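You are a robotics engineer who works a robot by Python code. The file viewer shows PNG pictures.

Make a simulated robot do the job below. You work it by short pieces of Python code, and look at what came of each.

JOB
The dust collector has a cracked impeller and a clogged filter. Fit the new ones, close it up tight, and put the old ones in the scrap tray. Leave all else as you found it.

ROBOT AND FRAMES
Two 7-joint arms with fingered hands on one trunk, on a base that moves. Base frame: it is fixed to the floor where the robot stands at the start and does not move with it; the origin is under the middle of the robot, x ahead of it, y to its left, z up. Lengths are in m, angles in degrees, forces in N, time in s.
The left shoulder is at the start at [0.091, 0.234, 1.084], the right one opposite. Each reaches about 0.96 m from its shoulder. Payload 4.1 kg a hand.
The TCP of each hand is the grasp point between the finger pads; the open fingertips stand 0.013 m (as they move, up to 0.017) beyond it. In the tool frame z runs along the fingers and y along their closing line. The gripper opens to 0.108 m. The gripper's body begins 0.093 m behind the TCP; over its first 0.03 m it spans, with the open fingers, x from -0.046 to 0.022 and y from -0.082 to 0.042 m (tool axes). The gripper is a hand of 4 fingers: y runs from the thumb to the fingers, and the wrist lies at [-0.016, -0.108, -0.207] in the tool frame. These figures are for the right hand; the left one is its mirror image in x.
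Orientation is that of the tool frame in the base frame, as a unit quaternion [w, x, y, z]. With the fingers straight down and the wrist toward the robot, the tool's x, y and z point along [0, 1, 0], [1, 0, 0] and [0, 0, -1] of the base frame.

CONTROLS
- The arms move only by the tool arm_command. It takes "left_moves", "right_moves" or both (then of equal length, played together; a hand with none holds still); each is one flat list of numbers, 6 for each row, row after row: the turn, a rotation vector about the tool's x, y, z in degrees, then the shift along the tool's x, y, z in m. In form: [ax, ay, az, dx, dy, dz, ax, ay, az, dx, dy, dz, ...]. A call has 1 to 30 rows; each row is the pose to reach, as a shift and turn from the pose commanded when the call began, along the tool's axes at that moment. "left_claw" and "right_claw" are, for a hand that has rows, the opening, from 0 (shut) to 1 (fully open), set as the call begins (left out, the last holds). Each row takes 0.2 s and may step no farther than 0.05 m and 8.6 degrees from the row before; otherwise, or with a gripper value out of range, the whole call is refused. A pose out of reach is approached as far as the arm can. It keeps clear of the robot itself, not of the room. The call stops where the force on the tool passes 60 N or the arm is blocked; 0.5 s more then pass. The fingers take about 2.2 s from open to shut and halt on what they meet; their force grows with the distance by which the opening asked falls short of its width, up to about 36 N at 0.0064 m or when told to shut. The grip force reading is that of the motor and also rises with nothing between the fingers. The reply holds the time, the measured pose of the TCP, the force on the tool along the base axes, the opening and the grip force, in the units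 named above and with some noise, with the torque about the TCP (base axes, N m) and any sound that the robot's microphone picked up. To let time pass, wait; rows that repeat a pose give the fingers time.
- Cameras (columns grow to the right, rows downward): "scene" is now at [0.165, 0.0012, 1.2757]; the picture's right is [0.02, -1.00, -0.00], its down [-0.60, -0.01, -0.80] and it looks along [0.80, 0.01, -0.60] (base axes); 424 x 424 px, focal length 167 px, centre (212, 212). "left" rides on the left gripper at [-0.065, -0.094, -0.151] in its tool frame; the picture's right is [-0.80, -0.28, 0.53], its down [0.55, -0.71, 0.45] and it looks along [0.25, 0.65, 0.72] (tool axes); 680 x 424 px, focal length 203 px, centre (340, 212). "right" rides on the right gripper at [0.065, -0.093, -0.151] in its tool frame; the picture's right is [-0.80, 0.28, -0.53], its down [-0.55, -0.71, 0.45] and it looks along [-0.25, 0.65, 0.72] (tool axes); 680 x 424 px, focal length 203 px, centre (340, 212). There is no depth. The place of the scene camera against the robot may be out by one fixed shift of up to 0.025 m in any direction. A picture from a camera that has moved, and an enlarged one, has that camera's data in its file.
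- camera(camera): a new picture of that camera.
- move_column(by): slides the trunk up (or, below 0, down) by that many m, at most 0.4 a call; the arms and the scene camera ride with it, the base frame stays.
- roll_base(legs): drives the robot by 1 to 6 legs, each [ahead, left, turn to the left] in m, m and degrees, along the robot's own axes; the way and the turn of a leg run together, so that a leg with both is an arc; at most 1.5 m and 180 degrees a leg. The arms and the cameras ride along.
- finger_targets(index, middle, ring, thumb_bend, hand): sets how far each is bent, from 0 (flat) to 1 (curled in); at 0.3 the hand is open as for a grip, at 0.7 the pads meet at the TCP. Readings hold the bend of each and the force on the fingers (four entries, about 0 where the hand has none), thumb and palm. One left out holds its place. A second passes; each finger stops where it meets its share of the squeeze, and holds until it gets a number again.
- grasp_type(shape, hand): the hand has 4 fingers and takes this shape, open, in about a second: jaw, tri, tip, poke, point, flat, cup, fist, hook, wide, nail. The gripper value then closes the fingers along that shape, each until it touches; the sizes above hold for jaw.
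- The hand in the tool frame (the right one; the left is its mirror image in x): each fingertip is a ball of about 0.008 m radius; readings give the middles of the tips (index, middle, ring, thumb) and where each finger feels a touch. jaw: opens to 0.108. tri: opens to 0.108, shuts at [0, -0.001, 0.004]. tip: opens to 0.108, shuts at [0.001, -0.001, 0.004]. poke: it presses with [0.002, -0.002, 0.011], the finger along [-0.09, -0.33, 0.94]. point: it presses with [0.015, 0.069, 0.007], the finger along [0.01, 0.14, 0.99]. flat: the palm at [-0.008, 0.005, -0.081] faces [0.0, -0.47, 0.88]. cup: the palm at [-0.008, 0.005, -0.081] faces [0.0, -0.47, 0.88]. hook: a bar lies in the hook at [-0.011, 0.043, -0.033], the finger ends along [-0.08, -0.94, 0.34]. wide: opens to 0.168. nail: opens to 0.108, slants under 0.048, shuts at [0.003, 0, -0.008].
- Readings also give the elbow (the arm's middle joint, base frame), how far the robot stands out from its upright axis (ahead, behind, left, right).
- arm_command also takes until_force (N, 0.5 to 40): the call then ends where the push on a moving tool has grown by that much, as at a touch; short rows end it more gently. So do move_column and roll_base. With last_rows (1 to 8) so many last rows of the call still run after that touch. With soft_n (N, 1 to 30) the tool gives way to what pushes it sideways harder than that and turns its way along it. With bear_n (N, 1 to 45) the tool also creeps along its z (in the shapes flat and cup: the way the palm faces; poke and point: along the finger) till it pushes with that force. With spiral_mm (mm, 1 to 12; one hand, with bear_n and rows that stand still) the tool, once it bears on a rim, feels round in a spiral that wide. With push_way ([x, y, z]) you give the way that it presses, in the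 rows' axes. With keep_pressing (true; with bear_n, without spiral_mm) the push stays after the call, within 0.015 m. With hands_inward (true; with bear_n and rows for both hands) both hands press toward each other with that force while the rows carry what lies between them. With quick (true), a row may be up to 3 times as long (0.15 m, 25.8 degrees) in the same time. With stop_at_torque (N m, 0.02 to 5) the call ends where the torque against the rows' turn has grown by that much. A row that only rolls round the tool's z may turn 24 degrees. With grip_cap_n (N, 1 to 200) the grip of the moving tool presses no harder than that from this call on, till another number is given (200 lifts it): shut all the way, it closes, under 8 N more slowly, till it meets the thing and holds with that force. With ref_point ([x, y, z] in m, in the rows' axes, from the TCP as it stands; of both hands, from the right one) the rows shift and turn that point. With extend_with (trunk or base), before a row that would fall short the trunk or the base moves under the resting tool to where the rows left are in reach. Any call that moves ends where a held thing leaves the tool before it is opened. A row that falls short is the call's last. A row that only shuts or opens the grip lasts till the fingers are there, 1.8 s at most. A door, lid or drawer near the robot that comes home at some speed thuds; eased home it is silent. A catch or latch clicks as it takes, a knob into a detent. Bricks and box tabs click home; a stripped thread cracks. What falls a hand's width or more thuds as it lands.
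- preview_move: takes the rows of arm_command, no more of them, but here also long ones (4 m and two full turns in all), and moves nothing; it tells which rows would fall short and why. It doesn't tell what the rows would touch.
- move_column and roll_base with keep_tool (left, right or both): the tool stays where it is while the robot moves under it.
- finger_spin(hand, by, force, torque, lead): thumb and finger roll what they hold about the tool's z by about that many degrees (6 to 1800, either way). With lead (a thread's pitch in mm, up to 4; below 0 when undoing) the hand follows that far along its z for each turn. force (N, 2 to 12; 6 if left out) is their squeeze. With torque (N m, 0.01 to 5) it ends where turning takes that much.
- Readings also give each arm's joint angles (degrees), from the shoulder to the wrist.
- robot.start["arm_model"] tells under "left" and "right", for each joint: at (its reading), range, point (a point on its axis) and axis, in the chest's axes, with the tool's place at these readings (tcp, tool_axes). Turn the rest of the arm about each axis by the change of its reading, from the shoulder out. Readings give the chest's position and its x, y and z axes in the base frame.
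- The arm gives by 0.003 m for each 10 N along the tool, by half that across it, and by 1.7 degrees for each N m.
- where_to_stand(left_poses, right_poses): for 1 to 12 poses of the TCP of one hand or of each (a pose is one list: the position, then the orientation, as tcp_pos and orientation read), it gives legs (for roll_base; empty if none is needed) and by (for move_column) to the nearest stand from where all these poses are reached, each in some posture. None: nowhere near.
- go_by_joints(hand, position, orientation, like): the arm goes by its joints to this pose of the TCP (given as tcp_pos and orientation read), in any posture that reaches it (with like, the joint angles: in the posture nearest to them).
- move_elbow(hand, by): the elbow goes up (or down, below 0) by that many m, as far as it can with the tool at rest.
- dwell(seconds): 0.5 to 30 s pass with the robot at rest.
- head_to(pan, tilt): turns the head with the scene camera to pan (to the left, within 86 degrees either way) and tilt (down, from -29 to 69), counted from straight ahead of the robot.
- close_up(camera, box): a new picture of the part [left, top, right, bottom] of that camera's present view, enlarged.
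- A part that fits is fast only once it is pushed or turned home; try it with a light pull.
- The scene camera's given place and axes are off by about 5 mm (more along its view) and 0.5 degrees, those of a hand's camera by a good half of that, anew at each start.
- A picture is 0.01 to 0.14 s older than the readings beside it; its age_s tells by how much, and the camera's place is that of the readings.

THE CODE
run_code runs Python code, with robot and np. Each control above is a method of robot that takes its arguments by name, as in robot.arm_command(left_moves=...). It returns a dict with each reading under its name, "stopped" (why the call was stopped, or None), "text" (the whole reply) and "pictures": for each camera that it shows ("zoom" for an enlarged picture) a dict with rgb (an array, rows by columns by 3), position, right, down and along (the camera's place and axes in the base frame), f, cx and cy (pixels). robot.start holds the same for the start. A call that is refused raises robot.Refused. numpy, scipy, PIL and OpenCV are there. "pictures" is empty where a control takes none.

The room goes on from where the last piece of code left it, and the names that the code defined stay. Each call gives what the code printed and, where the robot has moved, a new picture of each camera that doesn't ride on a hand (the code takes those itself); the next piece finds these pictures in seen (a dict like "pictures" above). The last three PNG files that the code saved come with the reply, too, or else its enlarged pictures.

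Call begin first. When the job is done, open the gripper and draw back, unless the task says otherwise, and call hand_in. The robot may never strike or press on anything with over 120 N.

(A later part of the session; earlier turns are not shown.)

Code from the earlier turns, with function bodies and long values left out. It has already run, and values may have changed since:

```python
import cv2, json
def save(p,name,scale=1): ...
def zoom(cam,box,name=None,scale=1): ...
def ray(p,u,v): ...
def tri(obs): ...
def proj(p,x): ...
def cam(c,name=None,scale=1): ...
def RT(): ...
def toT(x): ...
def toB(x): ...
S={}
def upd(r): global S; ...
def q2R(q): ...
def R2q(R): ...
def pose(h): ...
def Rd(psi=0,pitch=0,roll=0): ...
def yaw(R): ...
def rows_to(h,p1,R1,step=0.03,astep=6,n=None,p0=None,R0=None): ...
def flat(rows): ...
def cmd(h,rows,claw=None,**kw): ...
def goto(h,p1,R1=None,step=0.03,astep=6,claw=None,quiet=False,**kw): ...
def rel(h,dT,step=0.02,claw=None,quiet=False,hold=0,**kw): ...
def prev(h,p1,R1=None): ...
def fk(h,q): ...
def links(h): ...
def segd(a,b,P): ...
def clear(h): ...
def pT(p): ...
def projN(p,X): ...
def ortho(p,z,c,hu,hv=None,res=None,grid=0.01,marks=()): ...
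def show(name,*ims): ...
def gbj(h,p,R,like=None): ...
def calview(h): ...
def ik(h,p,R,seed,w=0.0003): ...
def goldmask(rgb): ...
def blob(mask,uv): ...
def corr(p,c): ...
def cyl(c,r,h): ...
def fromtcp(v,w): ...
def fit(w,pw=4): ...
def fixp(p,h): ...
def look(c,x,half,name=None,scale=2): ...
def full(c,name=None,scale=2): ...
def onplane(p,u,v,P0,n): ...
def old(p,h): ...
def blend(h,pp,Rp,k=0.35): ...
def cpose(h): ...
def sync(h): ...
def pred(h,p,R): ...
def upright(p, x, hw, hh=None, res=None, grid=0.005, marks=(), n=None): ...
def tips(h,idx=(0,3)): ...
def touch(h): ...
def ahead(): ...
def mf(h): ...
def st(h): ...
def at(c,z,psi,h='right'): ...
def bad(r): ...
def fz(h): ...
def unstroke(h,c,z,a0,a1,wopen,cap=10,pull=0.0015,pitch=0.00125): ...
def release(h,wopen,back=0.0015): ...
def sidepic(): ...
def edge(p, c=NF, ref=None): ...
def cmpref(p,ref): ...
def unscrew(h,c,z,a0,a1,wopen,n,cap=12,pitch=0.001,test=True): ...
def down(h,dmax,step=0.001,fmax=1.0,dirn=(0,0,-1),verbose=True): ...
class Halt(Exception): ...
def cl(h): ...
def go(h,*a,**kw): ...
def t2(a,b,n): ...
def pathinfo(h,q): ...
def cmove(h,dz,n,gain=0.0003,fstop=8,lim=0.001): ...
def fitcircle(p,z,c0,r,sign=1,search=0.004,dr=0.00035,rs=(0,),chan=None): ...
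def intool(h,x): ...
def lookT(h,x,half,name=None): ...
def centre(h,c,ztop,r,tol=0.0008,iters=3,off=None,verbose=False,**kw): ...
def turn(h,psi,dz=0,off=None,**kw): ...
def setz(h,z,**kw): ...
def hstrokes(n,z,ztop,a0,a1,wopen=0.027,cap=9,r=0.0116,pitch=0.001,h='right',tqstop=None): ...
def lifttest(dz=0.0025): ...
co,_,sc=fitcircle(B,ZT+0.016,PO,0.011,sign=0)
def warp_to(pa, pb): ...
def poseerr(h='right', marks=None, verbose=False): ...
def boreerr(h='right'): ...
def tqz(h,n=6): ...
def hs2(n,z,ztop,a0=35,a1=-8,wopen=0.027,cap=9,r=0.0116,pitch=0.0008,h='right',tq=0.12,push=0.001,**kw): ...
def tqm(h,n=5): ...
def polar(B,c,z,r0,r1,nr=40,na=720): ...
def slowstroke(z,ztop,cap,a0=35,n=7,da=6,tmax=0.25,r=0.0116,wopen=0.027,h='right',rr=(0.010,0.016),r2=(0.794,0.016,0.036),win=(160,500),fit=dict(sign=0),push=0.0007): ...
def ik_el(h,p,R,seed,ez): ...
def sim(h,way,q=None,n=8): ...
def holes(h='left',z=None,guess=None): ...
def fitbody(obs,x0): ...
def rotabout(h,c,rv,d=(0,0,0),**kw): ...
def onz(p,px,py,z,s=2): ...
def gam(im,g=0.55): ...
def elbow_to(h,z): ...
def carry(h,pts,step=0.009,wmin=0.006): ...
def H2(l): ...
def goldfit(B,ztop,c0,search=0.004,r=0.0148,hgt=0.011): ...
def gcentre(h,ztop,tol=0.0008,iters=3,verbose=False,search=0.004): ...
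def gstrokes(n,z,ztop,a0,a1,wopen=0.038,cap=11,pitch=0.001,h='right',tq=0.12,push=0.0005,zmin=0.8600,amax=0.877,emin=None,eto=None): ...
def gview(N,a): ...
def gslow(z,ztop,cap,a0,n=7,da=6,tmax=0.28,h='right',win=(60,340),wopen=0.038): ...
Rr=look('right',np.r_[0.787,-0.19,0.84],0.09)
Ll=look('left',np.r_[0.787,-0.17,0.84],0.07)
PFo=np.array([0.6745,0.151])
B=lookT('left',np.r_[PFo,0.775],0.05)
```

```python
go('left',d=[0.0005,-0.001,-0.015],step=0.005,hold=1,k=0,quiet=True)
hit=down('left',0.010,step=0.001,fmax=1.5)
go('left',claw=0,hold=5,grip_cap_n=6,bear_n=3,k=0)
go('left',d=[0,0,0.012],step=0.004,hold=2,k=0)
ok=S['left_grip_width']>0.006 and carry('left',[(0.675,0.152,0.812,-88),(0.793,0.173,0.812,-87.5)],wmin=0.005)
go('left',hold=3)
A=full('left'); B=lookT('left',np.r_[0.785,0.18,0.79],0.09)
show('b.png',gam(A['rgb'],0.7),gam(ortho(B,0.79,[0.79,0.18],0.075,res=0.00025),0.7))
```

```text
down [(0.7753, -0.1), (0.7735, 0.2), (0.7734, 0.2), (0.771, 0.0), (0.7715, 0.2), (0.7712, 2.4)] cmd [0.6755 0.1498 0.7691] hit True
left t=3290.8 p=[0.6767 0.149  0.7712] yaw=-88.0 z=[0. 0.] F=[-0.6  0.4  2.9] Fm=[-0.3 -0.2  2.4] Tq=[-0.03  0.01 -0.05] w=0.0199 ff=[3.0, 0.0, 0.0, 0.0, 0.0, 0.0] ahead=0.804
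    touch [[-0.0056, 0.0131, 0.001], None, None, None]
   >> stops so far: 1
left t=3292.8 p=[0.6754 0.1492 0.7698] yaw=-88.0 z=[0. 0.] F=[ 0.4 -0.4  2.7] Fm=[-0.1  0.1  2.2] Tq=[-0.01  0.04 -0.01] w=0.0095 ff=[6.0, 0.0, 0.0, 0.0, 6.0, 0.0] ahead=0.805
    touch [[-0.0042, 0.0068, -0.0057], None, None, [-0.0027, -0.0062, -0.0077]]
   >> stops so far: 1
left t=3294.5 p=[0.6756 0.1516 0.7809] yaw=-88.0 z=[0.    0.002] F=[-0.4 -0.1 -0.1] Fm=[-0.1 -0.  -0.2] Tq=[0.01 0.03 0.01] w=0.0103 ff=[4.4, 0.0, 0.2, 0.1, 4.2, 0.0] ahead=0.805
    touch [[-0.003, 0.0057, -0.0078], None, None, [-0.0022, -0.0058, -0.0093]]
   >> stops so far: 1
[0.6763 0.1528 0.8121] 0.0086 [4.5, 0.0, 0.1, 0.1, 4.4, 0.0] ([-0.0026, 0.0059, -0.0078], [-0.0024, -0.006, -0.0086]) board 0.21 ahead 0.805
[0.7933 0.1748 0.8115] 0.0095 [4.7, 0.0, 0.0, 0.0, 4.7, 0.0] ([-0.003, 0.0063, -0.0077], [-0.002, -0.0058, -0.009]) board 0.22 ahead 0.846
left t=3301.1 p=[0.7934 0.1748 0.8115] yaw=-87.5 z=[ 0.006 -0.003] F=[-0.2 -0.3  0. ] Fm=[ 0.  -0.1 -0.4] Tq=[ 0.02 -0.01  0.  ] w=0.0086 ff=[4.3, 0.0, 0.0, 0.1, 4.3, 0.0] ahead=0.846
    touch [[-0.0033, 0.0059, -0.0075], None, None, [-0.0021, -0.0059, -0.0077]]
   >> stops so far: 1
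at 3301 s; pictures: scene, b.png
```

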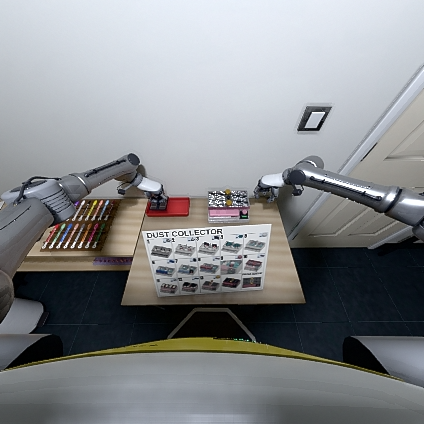

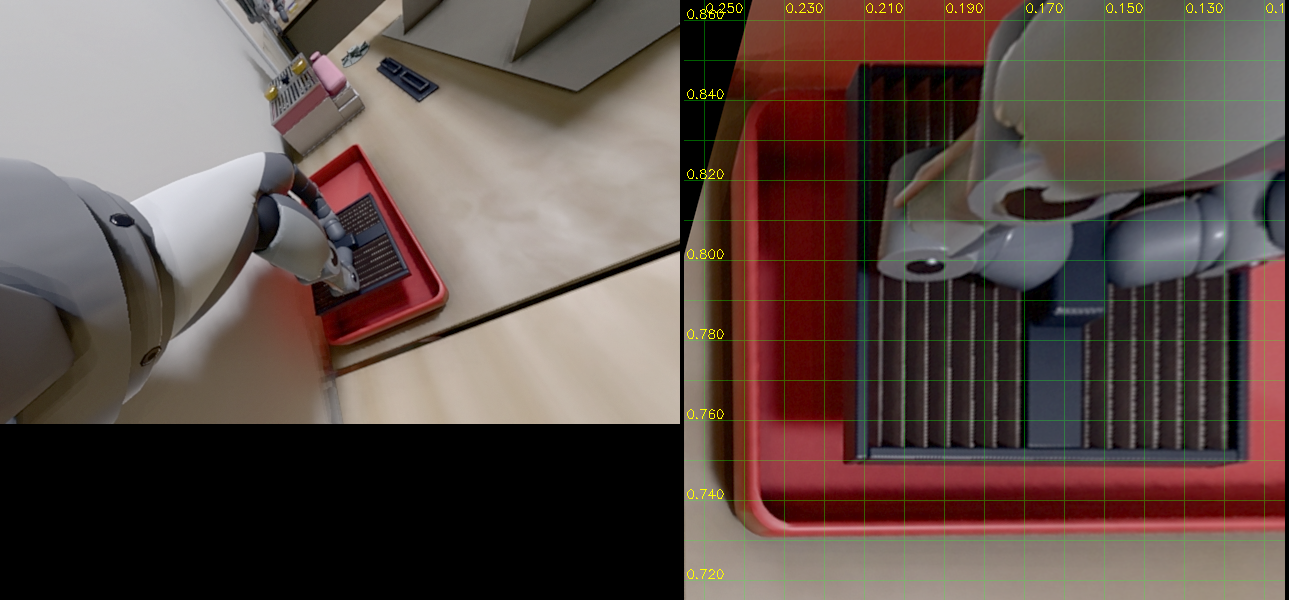

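```python
go('left',d=[-0.0025,0.002,-0.015],step=0.005,hold=1,k=0,quiet=True)
hit=down('left',0.028,step=0.002,fmax=1.0)
go('left',claw=0.021/0.108,hold=3,k=0)
go('left',d=[0,0,0.05],step=0.008,hold=0,k=0,quiet=True)
go('left',np.r_[0.72,0.22,0.93],Rd(-88),step=0.025,hold=3); clear('left')
B=lookT('left',np.r_[0.785,0.15,0.77],0.13)
show('b.png',gam(B['rgb'],0.7),gam(ortho(B,0.775,[0.79,0.135],0.08,0.125,res=0.0003,grid=0.02),0.7))
```

```text
down [(0.7876, 0.1), (0.7862, 0.2), (0.7837, -0.1), (0.7818, 0.3), (0.78, -0.4), (0.7789, 0.5), (0.7765, 0.5), (0.7761, 1.6)] cmd [0.7907 0.176  0.7747] hit True
left t=3316.8 p=[0.7906 0.1752 0.7761] yaw=-87.4 z=[-0.    -0.002] F=[-0.3  1.5  1.2] Fm=[0.  0.3 1.1] Tq=[-0.   -0.01 -0.05] w=0.0076 ff=[5.7, 0.0, 0.0, 0.1, 5.8, 0.0] ahead=0.852
    touch [[-0.0029, 0.006, -0.0076], None, None, [-0.002, -0.0059, -0.0087]]
   >> stops so far: 1
left t=3318.5 p=[0.7905 0.1751 0.7763] yaw=-87.5 z=[-0.    -0.002] F=[0.1 0.8 0.9] Fm=[-0.3  0.2  1.1] Tq=[-0.04  0.   -0.01] w=0.022 ff=[1.8, 0.0, 0.0, 0.0, 0.0, 0.0] ahead=0.852
    touch [[-0.0052, 0.0162, 0.0009], None, None, None]
   >> stops so far: 1
left t=3322.8 p=[0.7197 0.2202 0.929 ] yaw=-87.8 z=[-0.002  0.002] F=[-0.5 -0.9 -0.3] Fm=[-0.2 -0.   0. ] Tq=[-0.    0.03 -0.02] w=0.021 ff=[0.0, 0.0, 0.0, 0.0, 0.0, 0.0] ahead=0.805
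   >> stops so far: 1
left q [54.3, 64.3, -66.2, 87.8, 116.0, -56.7, -68.2] elb [0.43 0.43 1.26] wr [0.73 0.33 1.14] board d: upper 0.36 fore 0.31 hand 0.25
at 3323 s; pictures: scene, b.png
```

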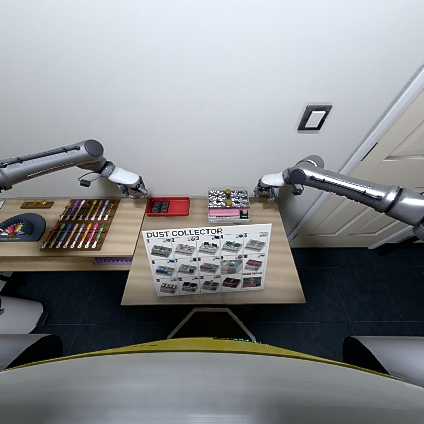

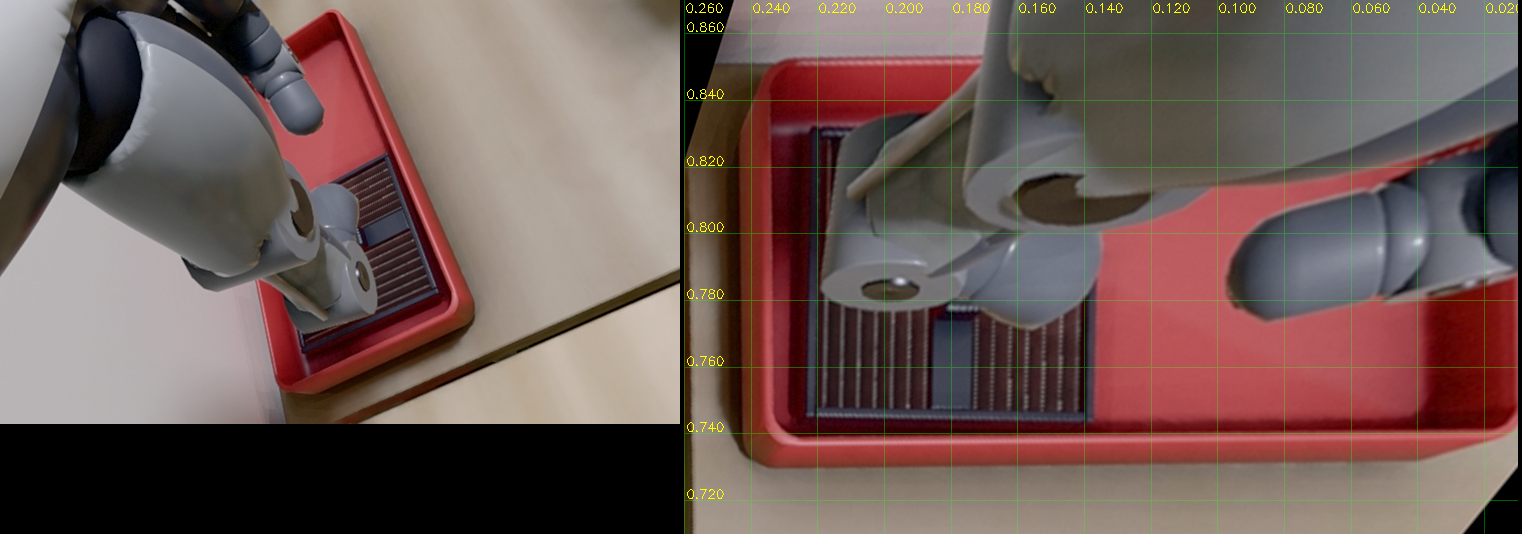

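```python
go('left',np.r_[0.68,0.27,1.02],Rd(-88),hold=0,quiet=True); clear('left')
OFF=np.array([0,-0.0005,0]); print(co)
go('right',*at(co,0.86,57),step=0.025,hold=0,claw=0.027/0.108,quiet=True); clear('right')
go('right',*at(co,0.803,55),step=0.015,hold=3); clear('right')
e,cc,B=centre('right',None,0.7755,0.0028,sign=-1,verbose=True,tol=0.0008,iters=2)
B=lookT('right',np.r_[cc[:2],0.7755],0.045)
show('b.png',ortho(B,0.7675,cc,0.04,marks=[np.r_[t[:2],0.008] for t in tips('right')]))
```

```text
left q [55.8, 77.9, -62.4, 98.2, 122.4, -61.6, -67.1] elb [0.37 0.48 1.32] wr [0.69 0.38 1.23] board d: upper 0.41 fore 0.37 hand 0.23
[ 0.6366 -0.3141  0.7755]
right q [30.5, 59.6, -60.2, 114.6, 53.7, -40.3, 2.8] elb [ 0.34 -0.64  1.16] wr [ 0.59 -0.41  1.07] board d: upper 0.39 fore 0.14 hand 0.12
right t=3327.2 p=[ 0.6368 -0.3117  0.8047] yaw=55.0 z=[-0.001 -0.002] F=[ 0.1  0.6 -0.1] Fm=[ 0.2 -0.  -0.2] Tq=[-0.04  0.03 -0.01] w=0.0285 ff=[0.0, 0.0, 0.1, 0.1, 0.0, 0.1] ahead=0.741
   >> stops so far: 1
right q [27.4, 54.7, -61.3, 107.5, 49.7, -36.8, 1.8] elb [ 0.34 -0.62  1.12] wr [ 0.58 -0.41  1.01] board d: upper 0.37 fore 0.13 hand 0.13
centre [ 0.6375 -0.3129  0.7755] err [ 1.     -0.8571] sc 9.9
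centre [ 0.636  -0.3147  0.7755] err [-0.3571 -0.1429] sc 10.1
at 3328 s; pictures: scene, b.png
```

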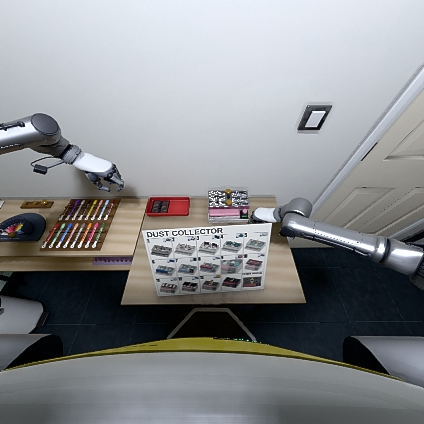

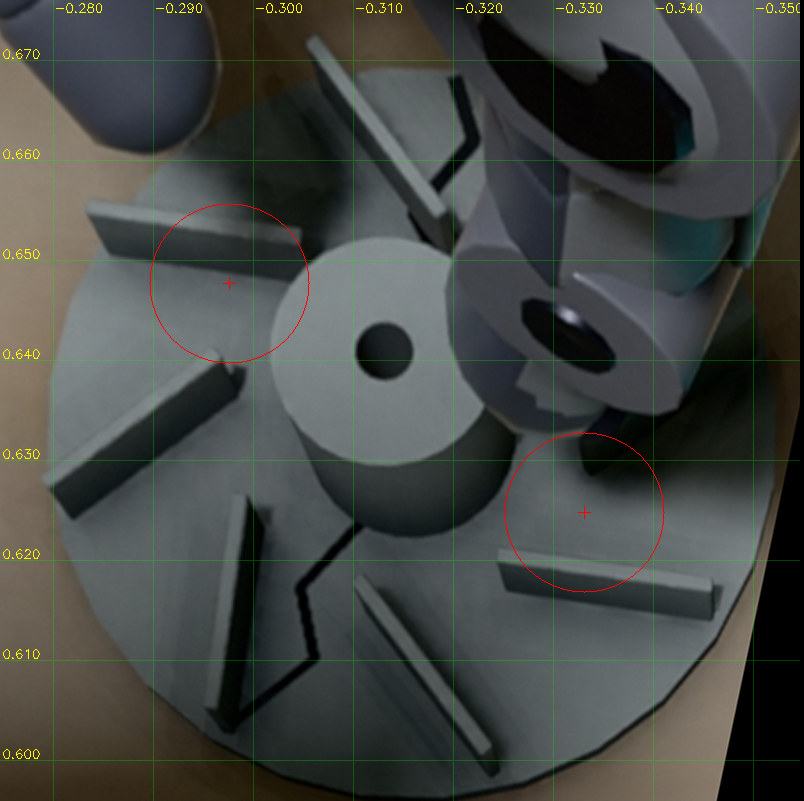

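```python
turn('right',58,dz=setz('right',0.783),step=0.008,hold=3); clear('right')
e,cc,B=centre('right',None,0.7755,0.0028,sign=-1,verbose=True,tol=0.0007,iters=2)
go('right',claw=0.025/0.108,hold=2,k=0,quiet=True)
hit=down('right',0.009,step=0.001,fmax=1.6)
e,cc,B=centre('right',None,0.7755,0.0028,sign=-1,verbose=True,iters=0)
go('right',claw=0,hold=4,grip_cap_n=7,k=0)
P,R=pose('right'); B0=lookT('right',np.r_[P[:2],P[2]-0.002],0.04)
go('right',d=[0,0,0.012],step=0.004,hold=4,k=0)
upd(robot.dwell(seconds=8)); st('right')
P,R=pose('right'); B1=lookT('right',np.r_[P[:2],P[2]-0.002],0.04); w=warp_to(B0,B1)
show('b.png',B1['rgb'],np.dstack([B0['rgb'][...,1],w[...,1],w[...,1]]))
```

```text
right q [28.8, 53.7, -63.9, 103.9, 53.5, -34.1, -4.2] elb [ 0.34 -0.61  1.12] wr [ 0.59 -0.41  0.99] board d: upper 0.36 fore 0.14 hand 0.14
centre [ 0.6377 -0.3138  0.7755] err [-0.1429 -0.1429] sc 9.7
down [(0.7822, 0.0), (0.7827, -0.2), (0.7805, -0.2), (0.7782, 0.0), (0.7782, 0.2), (0.7777, 1.4), (0.7779, 2.1)] cmd [ 0.6378 -0.3138  0.7761] hit True
right t=3337.4 p=[ 0.6371 -0.3128  0.7779] yaw=58.0 z=[ 0.    -0.004] F=[ 0.7 -0.5  1.4] Fm=[-0.1 -0.4  2.2] Tq=[ 0.03 -0.03 -0.02] w=0.0226 ff=[2.6, 0.1, 0.0, 0.0, 0.6, 0.0] ahead=0.741
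    touch [[0.0012, 0.0223, 0.0087], None, None, [-0.0015, -0.0176, 0.0093]]
   >> stops so far: 1
centre [ 0.6372 -0.3111  0.7755] err [0.3571 2.1429] sc 9.4
right t=3338.6 p=[ 0.6368 -0.3149  0.7762] yaw=58.0 z=[ 0.    -0.004] F=[ 0.3 -0.9  1.3] Fm=[0.1 0.3 1.6] Tq=[0.02 0.04 0.02] w=0.0188 ff=[3.3, 0.0, 0.0, 0.0, 4.9, 0.1] ahead=0.741
    touch [[-0.0005, 0.0093, 0.0046], None, None, [-0.0001, -0.0141, 0.0049]]
   >> stops so far: 1
right t=3340.1 p=[ 0.6389 -0.3128  0.7884] yaw=58.0 z=[ 0.    -0.004] F=[-0.7 -0.4  0.2] Fm=[-0.2  0.1 -0. ] Tq=[ 0.04 -0.02 -0.01] w=0.019 ff=[2.9, 0.1, 0.0, 0.0, 3.8, 0.0] ahead=0.741
    touch [[0.0001, 0.0104, 0.0052], None, None, [-0.0003, -0.0129, 0.0045]]
   >> stops so far: 1
right t=3348.1 p=[ 0.6389 -0.3127  0.7884] yaw=58.0 z=[ 0.    -0.004] F=[-0.   0.3  0.4] Fm=[ 0.  -0.  -0.2] Tq=[0.01 0.01 0.02] w=0.0189 ff=[2.9, 0.0, 0.0, 0.0, 3.8, 0.1] ahead=0.741
    touch [[0.0, 0.0098, 0.0046], None, None, [-0.0011, -0.0132, 0.0049]]
   >> stops so far: 1
at 3348 s; pictures: scene, b.png
```

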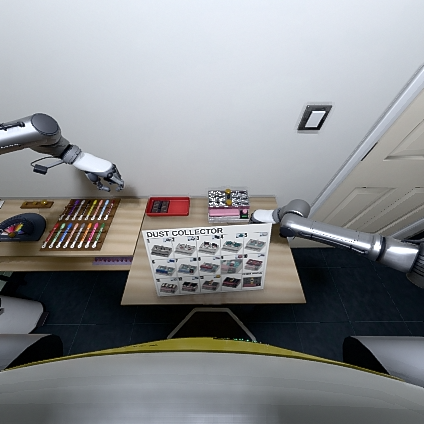

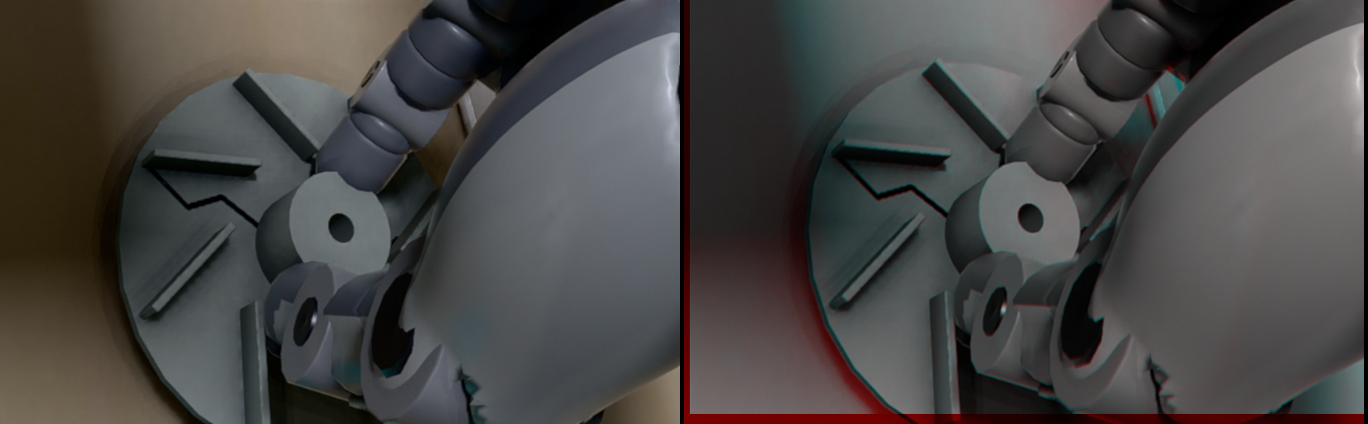

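```python
ok=carry('right',[(0.65,-0.32,0.83,60),(0.68,-0.32,0.90,70),(0.75,-0.20,0.90,75)],step=0.012,wmin=0.012); clear('right')
print(S['chest position'])
import copy
S0=copy.deepcopy(S); q0=S['right_joint angles']
for dv in (0.15,0.25):
    S['chest position']=list(np.array(S0['chest position'])+toB(np.array([0,dv,0])))
    print('-- dv',dv)
    sim('right',[(0.79,0.08,0.88,75),(0.79,0.08,0.783,75)])
    sim('right',[1.27,(0.79,0.08,0.88,75),(0.79,0.08,0.783,75)])
S=S0
```

```text
[ 0.6493 -0.3195  0.8301] 0.0197 [2.8, 0.0, 0.0, 0.0, 3.4, 0.0] ([-0.0002, 0.0091, 0.0045], [0.0003, -0.0134, 0.0037]) board 0.15 ahead 0.741
[ 0.6806 -0.3205  0.8993] 0.0197 [2.7, 0.0, 0.0, 0.0, 3.0, 0.0] ([0.0002, 0.0086, 0.0042], [0.0006, -0.0126, 0.0025]) board 0.20 ahead 0.743
[ 0.7514 -0.1998  0.8989] 0.0197 [2.5, 0.1, 0.1, 0.0, 2.9, 0.0] ([0.0011, 0.0091, 0.004], [-0.0001, -0.0126, 0.0025]) board 0.18 ahead 0.811
right q [54.5, 43.1, -67.3, 91.6, 82.2, -46.3, -24.6] elb [ 0.48 -0.53  1.19] wr [ 0.73 -0.31  1.11] board d: upper 0.28 fore 0.18 hand 0.21
[0.1245, -0.0657, 1.3271]
-- dv 0.15
(0.79, 0.08, 0.88, 75) [ 61.  24. -69.  71.  81. -46. -25.] err 0.0000 elb [ 0.53 -0.25  1.17] board 0.13 jump 3
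(0.79, 0.08, 0.783, 75) [ 57.  14. -69.  52.  86. -41. -41.] err 0.0000 elb [ 0.51 -0.19  1.13] board 0.09 jump 3
 elbow [ 69.  46. -91.  92.  95. -30. -24.] [ 0.52 -0.37  1.27]
(0.79, 0.08, 0.88, 75) [ 71.  26. -89.  71.  97. -32. -24.] err 0.0000 elb [ 0.55 -0.24  1.23] board 0.19 jump 3
(0.79, 0.08, 0.783, 75) [ 63.  15. -83.  52. 102. -34. -43.] err 0.0000 elb [ 0.53 -0.19  1.16] board 0.12 jump 3
-- dv 0.25
(0.79, 0.08, 0.88, 75) [ 57.  34. -67.  77.  87. -47. -33.] err 0.0000 elb [ 0.51 -0.22  1.18] board 0.14 jump 2
(0.79, 0.08, 0.783, 75) [ 53.  25. -66.  60.  90. -43. -47.] err 0.0000 elb [ 0.5  -0.17  1.13] board 0.08 jump 3
 elbow [ 69.  46. -91.  92.  95. -30. -24.] [ 0.52 -0.27  1.27]
(0.79, 0.08, 0.88, 75) [ 68.  37. -86.  77. 102. -34. -34.] err 0.0000 elb [ 0.53 -0.22  1.24] board 0.19 jump 2
(0.79, 0.08, 0.783, 75) [ 60.  27. -82.  59. 105. -35. -50.] err 0.0000 elb [ 0.52 -0.17  1.17] board 0.12 jump 3
at 3354 s; pictures: scene
```

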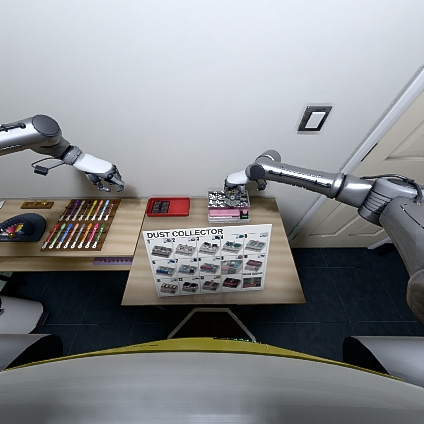

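```python
P,R=pose('right'); B1=lookT('right',np.r_[P[:2],P[2]-0.002],0.04); w=warp_to(B0,B1)
show('c.png',np.dstack([B0['rgb'][...,1],w[...,1],w[...,1]]))
go('right',np.r_[0.76,-0.12,0.89],Rd(78),step=0.012,hold=0,quiet=True)
upd(robot.roll_base(legs=[[0,0.18,0]])); sync('left'); sync('right'); st('right'); clear('right')
print(toT(np.r_[S['robot x, y, heading'][:2],0]),S['robot x, y, heading'])
go('right',np.r_[0.789,0.08,0.84],Rd(80),step=0.012,hold=0,quiet=True); clear('right')
elbow_to('right',1.23)
go('right',np.r_[0.789,0.08,0.82],Rd(80),step=0.008,hold=3); clear('right')
B=lookT('right',np.r_[0.78,0.08,0.79],0.09)
show('b.png',gam(B['rgb'],0.7),gam(ortho(B,0.79,[0.79,0.09],0.075,res=0.00025),0.7))
```

```text
right t=3358.4 p=[0.7613 0.0562 0.8901] yaw=78.1 z=[-0.    -0.002] F=[0.1 1.2 0.3] Fm=[0.1 1.2 0.3] Tq=[-0.01  0.01  0.  ] w=0.0178 ff=[2.6, 0.0, 0.0, 0.1, 2.8, 0.0] ahead=0.816
    touch [[0.0003, 0.0096, 0.004], None, None, [0.0, -0.0108, 0.0033]]
   >> stops so far: 1
right q [57.5, 33.0, -68.4, 84.2, 80.7, -47.1, -24.8] elb [ 0.51 -0.29  1.18] wr [ 0.75 -0.05  1.1 ] board d: upper 0.15 fore 0.14 hand 0.24
[0.0997 0.0778 0.    ] [0.0772, 0.1001, 14.2]
right q [57.8, 23.2, -67.6, 66.7, 86.2, -46.8, -38.6] elb [ 0.52 -0.23  1.15] wr [ 0.78 -0.03  1.05] board d: upper 0.13 fore 0.12 hand 0.27
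right q [73.2, 24.8, -95.7, 65.5, 116.0, -29.6, -44.8] elb [ 0.56 -0.21  1.24] wr [ 0.78 -0.03  1.05] board d: upper 0.21 fore 0.19 hand 0.27
right t=3363.0 p=[0.7878 0.081  0.8202] yaw=80.0 z=[ 0.004 -0.001] F=[0.3 0.7 0.7] Fm=[-0.1 -0.1 -0.2] Tq=[0.03 0.   0.  ] w=0.0185 ff=[2.6, 0.2, 0.0, 0.0, 3.2, 0.0] ahead=0.843
    touch [[0.0002, 0.0105, 0.0036], None, None, [-0.0007, -0.0108, 0.0042]]
   >> stops so far: 1
right q [70.7, 22.9, -93.9, 61.8, 115.4, -30.7, -47.2] elb [ 0.55 -0.2   1.22] wr [ 0.78 -0.03  1.03] board d: upper 0.19 fore 0.17 hand 0.27
at 3363 s; pictures: scene, c.png, b.png
```

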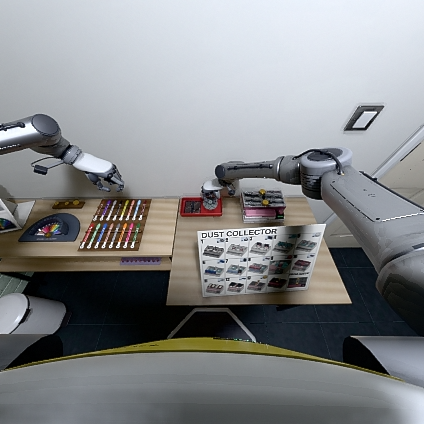

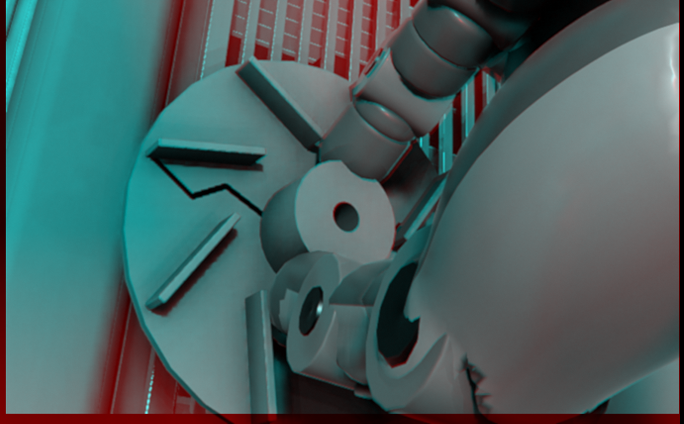

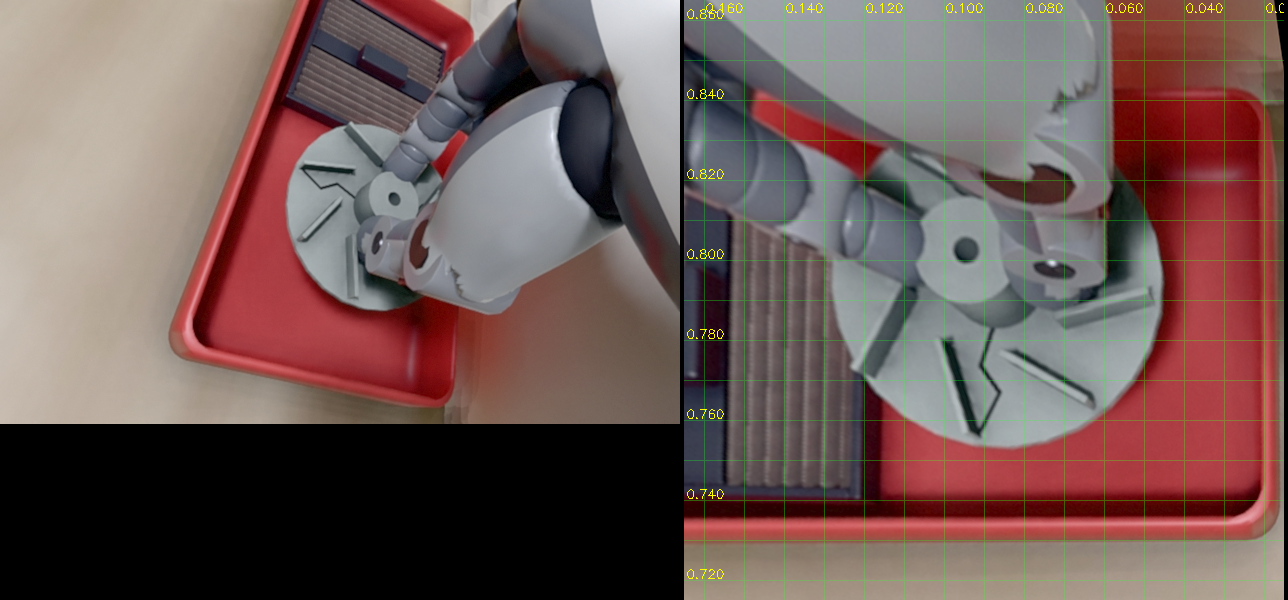

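```python
go('right',d=[0.0005,-0.004,-0.028],step=0.006,hold=1,k=0); clear('right')
hit=down('right',0.014,step=0.0012,fmax=1.1); clear('right')
go('right',claw=0.028/0.108,hold=3,k=0)
go('right',d=[0,0,0.012],step=0.003,hold=1,k=0)
go('right',d=[0,0,0.05],step=0.012,hold=0,quiet=True)
go('right',np.r_[0.76,0.0,0.92],Rd(80),step=0.02,hold=3); clear('right')
B=lookT('right',np.r_[0.785,0.12,0.77],0.12)
show('b.png',gam(B['rgb'],0.7),gam(ortho(B,0.772,[0.79,0.125],0.08,0.13,res=0.00035,grid=0.02),0.7))
```

```text
right t=3364.5 p=[0.7888 0.0777 0.794 ] yaw=80.0 z=[ 0.002 -0.   ] F=[-0.2  0.1  0.5] Fm=[-0.2  0.1  0.5] Tq=[0.   0.02 0.  ] w=0.0185 ff=[2.4, 0.0, 0.1, 0.0, 3.0, 0.1] ahead=0.843
    touch [[0.0007, 0.0107, 0.0039], None, None, [-0.0009, -0.0123, 0.0044]]
   >> stops so far: 1
right q [67.3, 19.8, -91.0, 54.9, 116.3, -32.8, -53.1] elb [ 0.54 -0.19  1.2 ] wr [ 0.78 -0.03  1.01] board d: upper 0.17 fore 0.15 hand 0.27
down [(0.7886, -0.3), (0.7882, -0.1), (0.7863, 0.3), (0.7848, 0.1), (0.7825, -0.1), (0.7829, -0.4), (0.7823, 0.3), (0.7816, 1.7)] cmd [0.7891 0.0764 0.7789] hit True
right t=3377.0 p=[0.7903 0.0775 0.7816] yaw=80.0 z=[0.003 0.005] F=[0.1 1.  1.9] Fm=[-0.  -0.1  1.6] Tq=[-0.05 -0.02  0.  ] w=0.0179 ff=[2.6, 0.0, 0.1, 0.1, 5.5, 0.1] ahead=0.844
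    touch [[0.0001, 0.0093, 0.0038], None, None, [-0.0023, -0.0154, 0.0072]]
   >> stops so far: 1
right q [65.4, 17.9, -88.4, 50.8, 116.2, -34.5, -56.5] elb [ 0.54 -0.18  1.18] wr [ 0.78 -0.03  0.99] board d: upper 0.16 fore 0.14 hand 0.28
right t=3379.1 p=[0.7901 0.0774 0.7817] yaw=80.0 z=[0.001 0.006] F=[-0.1 -0.6  2.7] Fm=[-0.2 -0.2  1.6] Tq=[-0.02  0.01 -0.01] w=0.0289 ff=[2.5, 0.1, 0.0, 0.0, 1.9, 0.0] ahead=0.844
    touch [[-0.0019, 0.0229, 0.0094], None, None, [0.0019, -0.024, 0.0084]]
   >> stops so far: 1
right t=3380.8 p=[0.7905 0.0757 0.7923] yaw=80.0 z=[0.001 0.006] F=[ 0.6  0.  -0.5] Fm=[ 0.6  0.  -0.5] Tq=[-0.01  0.04 -0.02] w=0.0272 ff=[0.0, 0.0, 0.0, 0.1, 0.1, 0.0] ahead=0.844
   >> stops so far: 1
right t=3384.1 p=[0.761  0.0006 0.9223] yaw=80.0 z=[0.001 0.006] F=[0.1 0.6 0.5] Fm=[-0.4 -0.   0.5] Tq=[0.   0.   0.04] w=0.0272 ff=[0.0, 0.1, 0.0, 0.1, 0.0, 0.0] ahead=0.818
   >> stops so far: 1
right q [81.1, 42.3, -100.9, 87.9, 116.8, -26.4, -39.2] elb [ 0.54 -0.3   1.32] wr [ 0.75 -0.11  1.13] board d: upper 0.30 fore 0.24 hand 0.24
at 3384 s; pictures: scene, b.png
```

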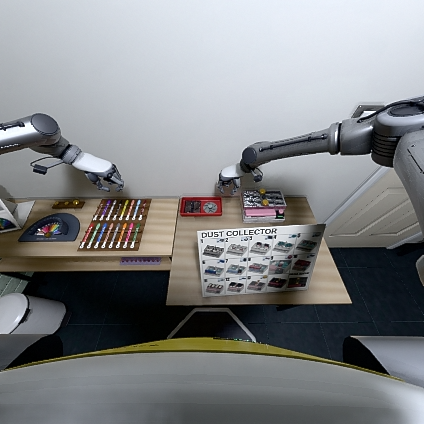

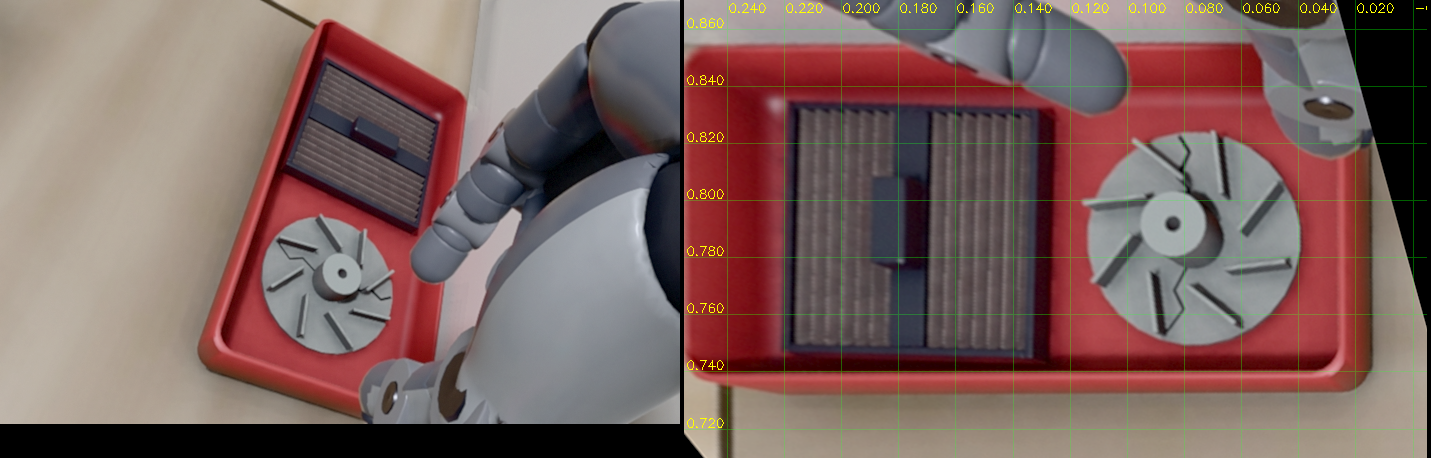

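```python
go('right',np.r_[0.74,-0.02,1.0],Rd(80),step=0.025,hold=0,quiet=True); clear('right')
elbow_to('right',1.27)
go('right',np.r_[0.72,-0.30,1.0],Rd(80),step=0.025,hold=3,quiet=True); clear('right')
Rr=look('right',np.r_[0.78,-0.19,0.83],0.10)
sc=pT(cam('scene')); 
uv=proj(sc,[0.48,-0.085,0.90]); print(uv)
Z=zoom('scene',[uv[0]-75,uv[1]-50,uv[0]+75,uv[1]+50])
show('a.png',cv2.resize(gam(Rr['rgb'],0.75),None,fx=2,fy=2,interpolation=cv2.INTER_CUBIC))
show('b.png',cv2.resize(Z['rgb'],None,fx=3,fy=3,interpolation=cv2.INTER_CUBIC))
show('c.png',cv2.resize(robot.start['pictures']['scene']['rgb'],None,fx=2,fy=2,interpolation=cv2.INTER_CUBIC),cv2.resize(sc['rgb'],None,fx=2,fy=2,interpolation=cv2.INTER_CUBIC))
```

```text
right q [88.1, 50.6, -102.2, 98.7, 116.9, -27.4, -34.3] elb [ 0.53 -0.34  1.39] wr [ 0.74 -0.13  1.21] board d: upper 0.36 fore 0.28 hand 0.23
right q [65.6, 50.3, -70.3, 99.8, 93.6, -48.8, -24.7] elb [ 0.5  -0.37  1.27] wr [ 0.74 -0.13  1.21] board d: upper 0.26 fore 0.23 hand 0.23
right q [53.0, 72.2, -58.2, 90.3, 117.3, -61.3, -62.7] elb [ 0.39 -0.48  1.3 ] wr [ 0.71 -0.41  1.21] board d: upper 0.35 fore 0.26 hand 0.19
[255.0568 251.4611]
at 3391 s; pictures: scene, a.png, b.png, c.png
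```

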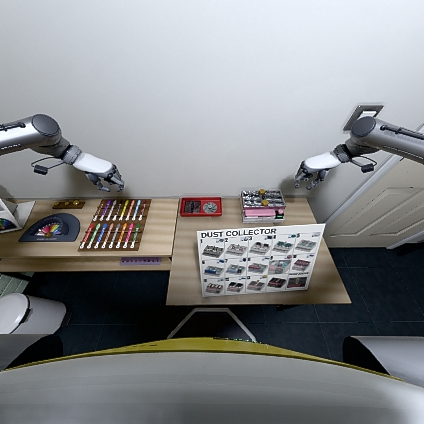

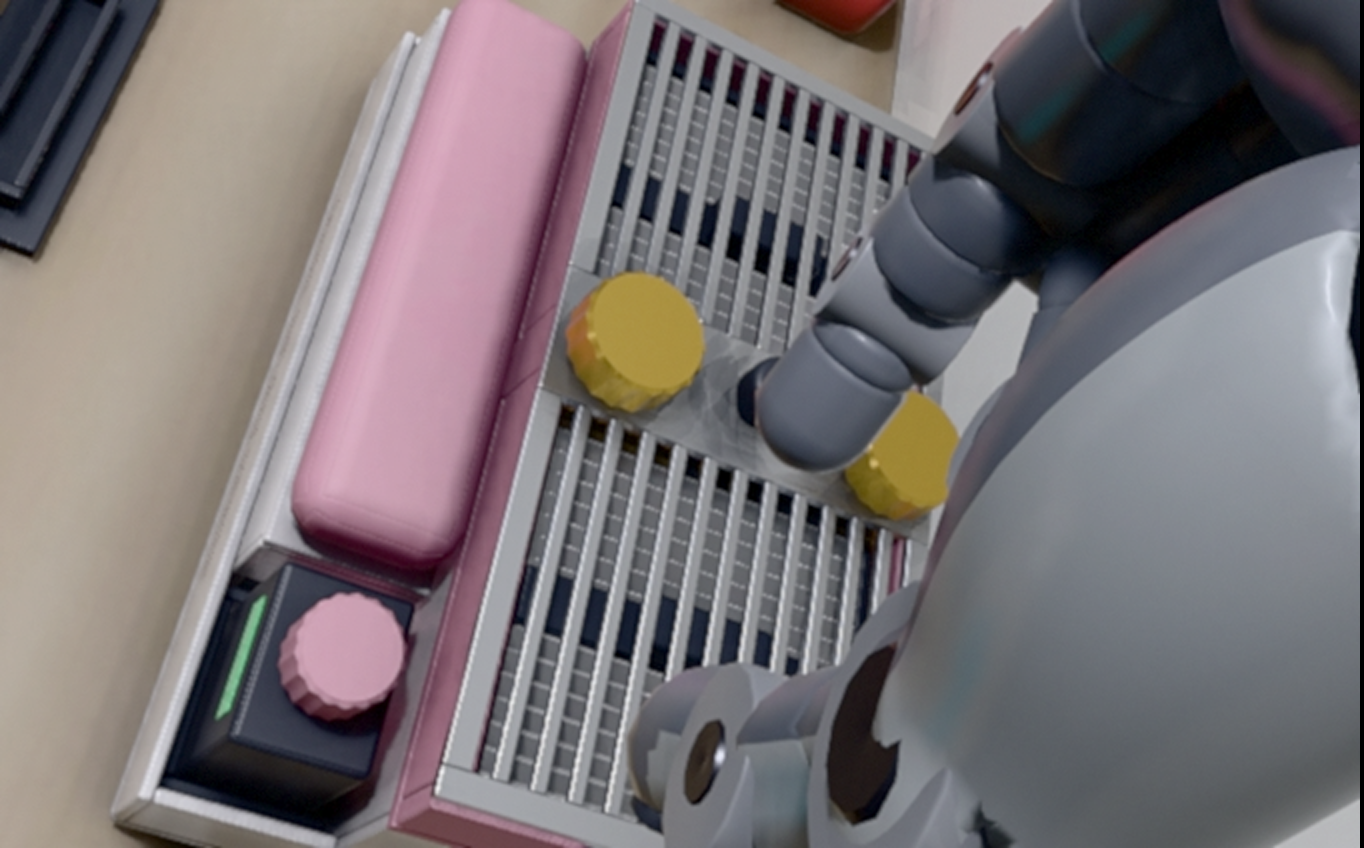

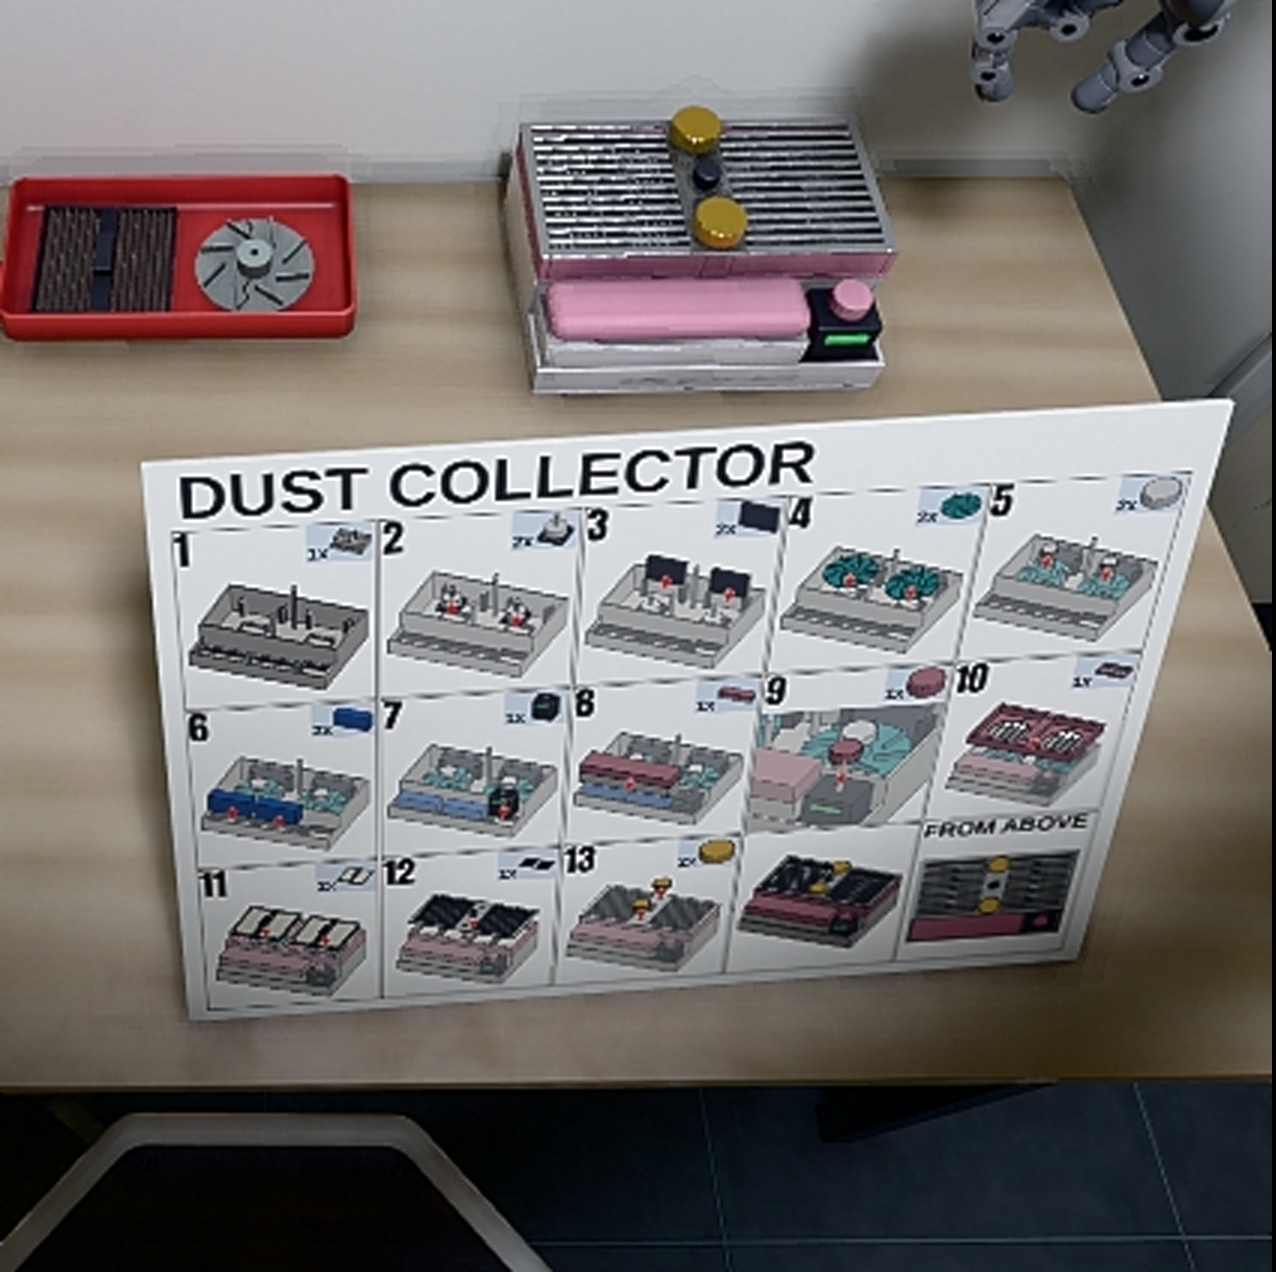

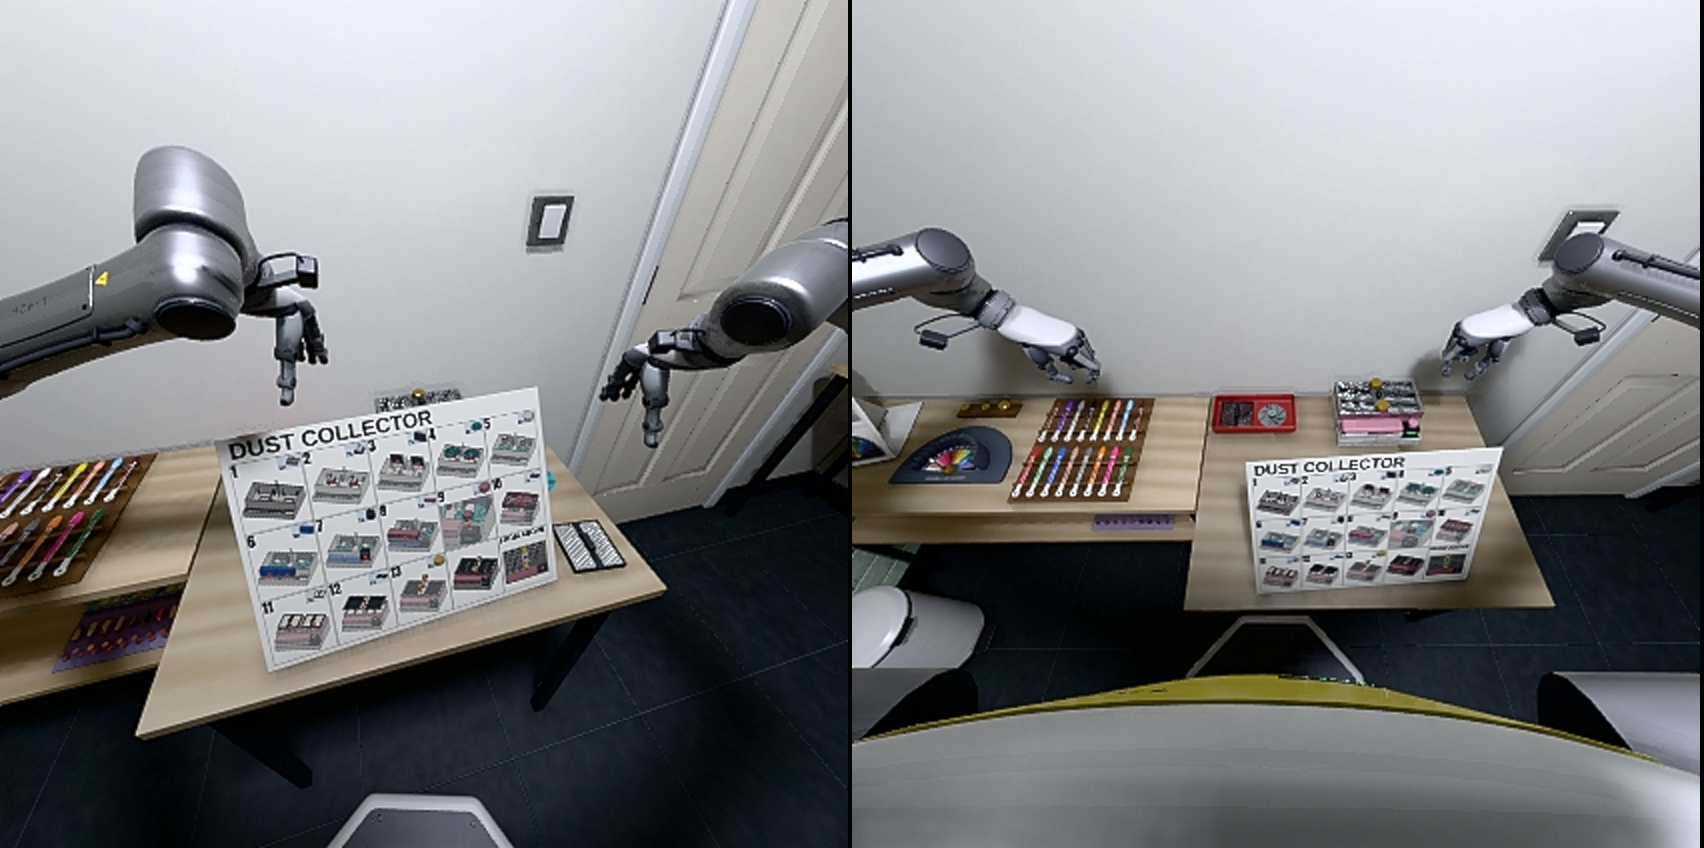

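```python
go('right',np.r_[0.70,-0.32,1.12],Rd(80),step=0.03,hold=0,quiet=True)
go('left',np.r_[0.68,0.44,1.12],Rd(-85),step=0.03,hold=0,quiet=True)
for h in ('left','right'):
    upd(robot.grasp_type(shape='jaw',hand=h))
go('right',np.r_[0.62,-0.36,1.14],Rd(80),step=0.03,hold=1,claw=1.0); clear('right')
go('left',np.r_[0.62,0.46,1.14],Rd(-85),step=0.03,hold=1,claw=1.0); clear('left')
upd(robot.roll_base(legs=[[-0.10,0,0]])); sync('left'); sync('right'); st('right'); st('left')
upd(robot.dwell(seconds=2))
sc=pT(cam('scene')); uv=proj(sc,[0.78,-0.05,0.80])
Z=zoom('scene',[uv[0]-62,uv[1]-30,uv[0]+62,uv[1]+40])
show('b.png',cv2.resize(Z['rgb'],None,fx=2.5,fy=2.5,interpolation=cv2.INTER_CUBIC))
```

```text
right t=3397.3 p=[ 0.6204 -0.3604  1.1413] yaw=80.0 z=[-0.    -0.002] F=[-0.8 -0.4  0.1] Fm=[-0.8 -0.4  0.1] Tq=[ 0.01 -0.08  0.02] w=0.1053 ff=[0.0, 0.0, 0.0, 0.1, 0.1, 0.0] ahead=0.739
   >> stops so far: 1
right q [52.8, 95.0, -51.3, 105.3, 131.5, -67.4, -63.2] elb [ 0.28 -0.52  1.4 ] wr [ 0.61 -0.47  1.35] board d: upper 0.45 fore 0.38 hand 0.16
left t=3398.5 p=[0.6203 0.459  1.1381] yaw=-84.9 z=[-0.002 -0.004] F=[0.5 0.2 0.1] Fm=[0.5 0.2 0.1] Tq=[-0.01  0.01  0.  ] w=0.1056 ff=[0.0, 0.1, 0.1, 0.0, 0.0, 0.0] ahead=0.677
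   >> stops so far: 1
left q [58.5, 93.1, -56.6, 111.2, 130.2, -64.2, -60.1] elb [0.3  0.68 1.4 ] wr [0.62 0.57 1.35] board d: upper 0.48 fore 0.56 hand 0.37
right t=3400.2 p=[ 0.5197 -0.36    1.1414] yaw=79.8 z=[-0.001 -0.004] F=[-0.1 -0.2  0. ] Fm=[-0.1 -0.2  0. ] Tq=[0.   0.01 0.03] w=0.1053 ff=[0.0, 0.0, 0.0, 0.0, 0.1, 0.0] ahead=0.579
   >> stops so far: 1
left t=3400.2 p=[0.5216 0.4585 1.1364] yaw=-84.9 z=[-0.002 -0.004] F=[-0.9 -0.5 -0.5] Fm=[-0.9 -0.5 -0.5] Tq=[-0.01  0.02  0.02] w=0.1056 ff=[0.1, 0.1, 0.0, 0.0, 0.0, 0.1] ahead=0.579
   >> stops so far: 1
at 3402 s; pictures: scene, b.png
```

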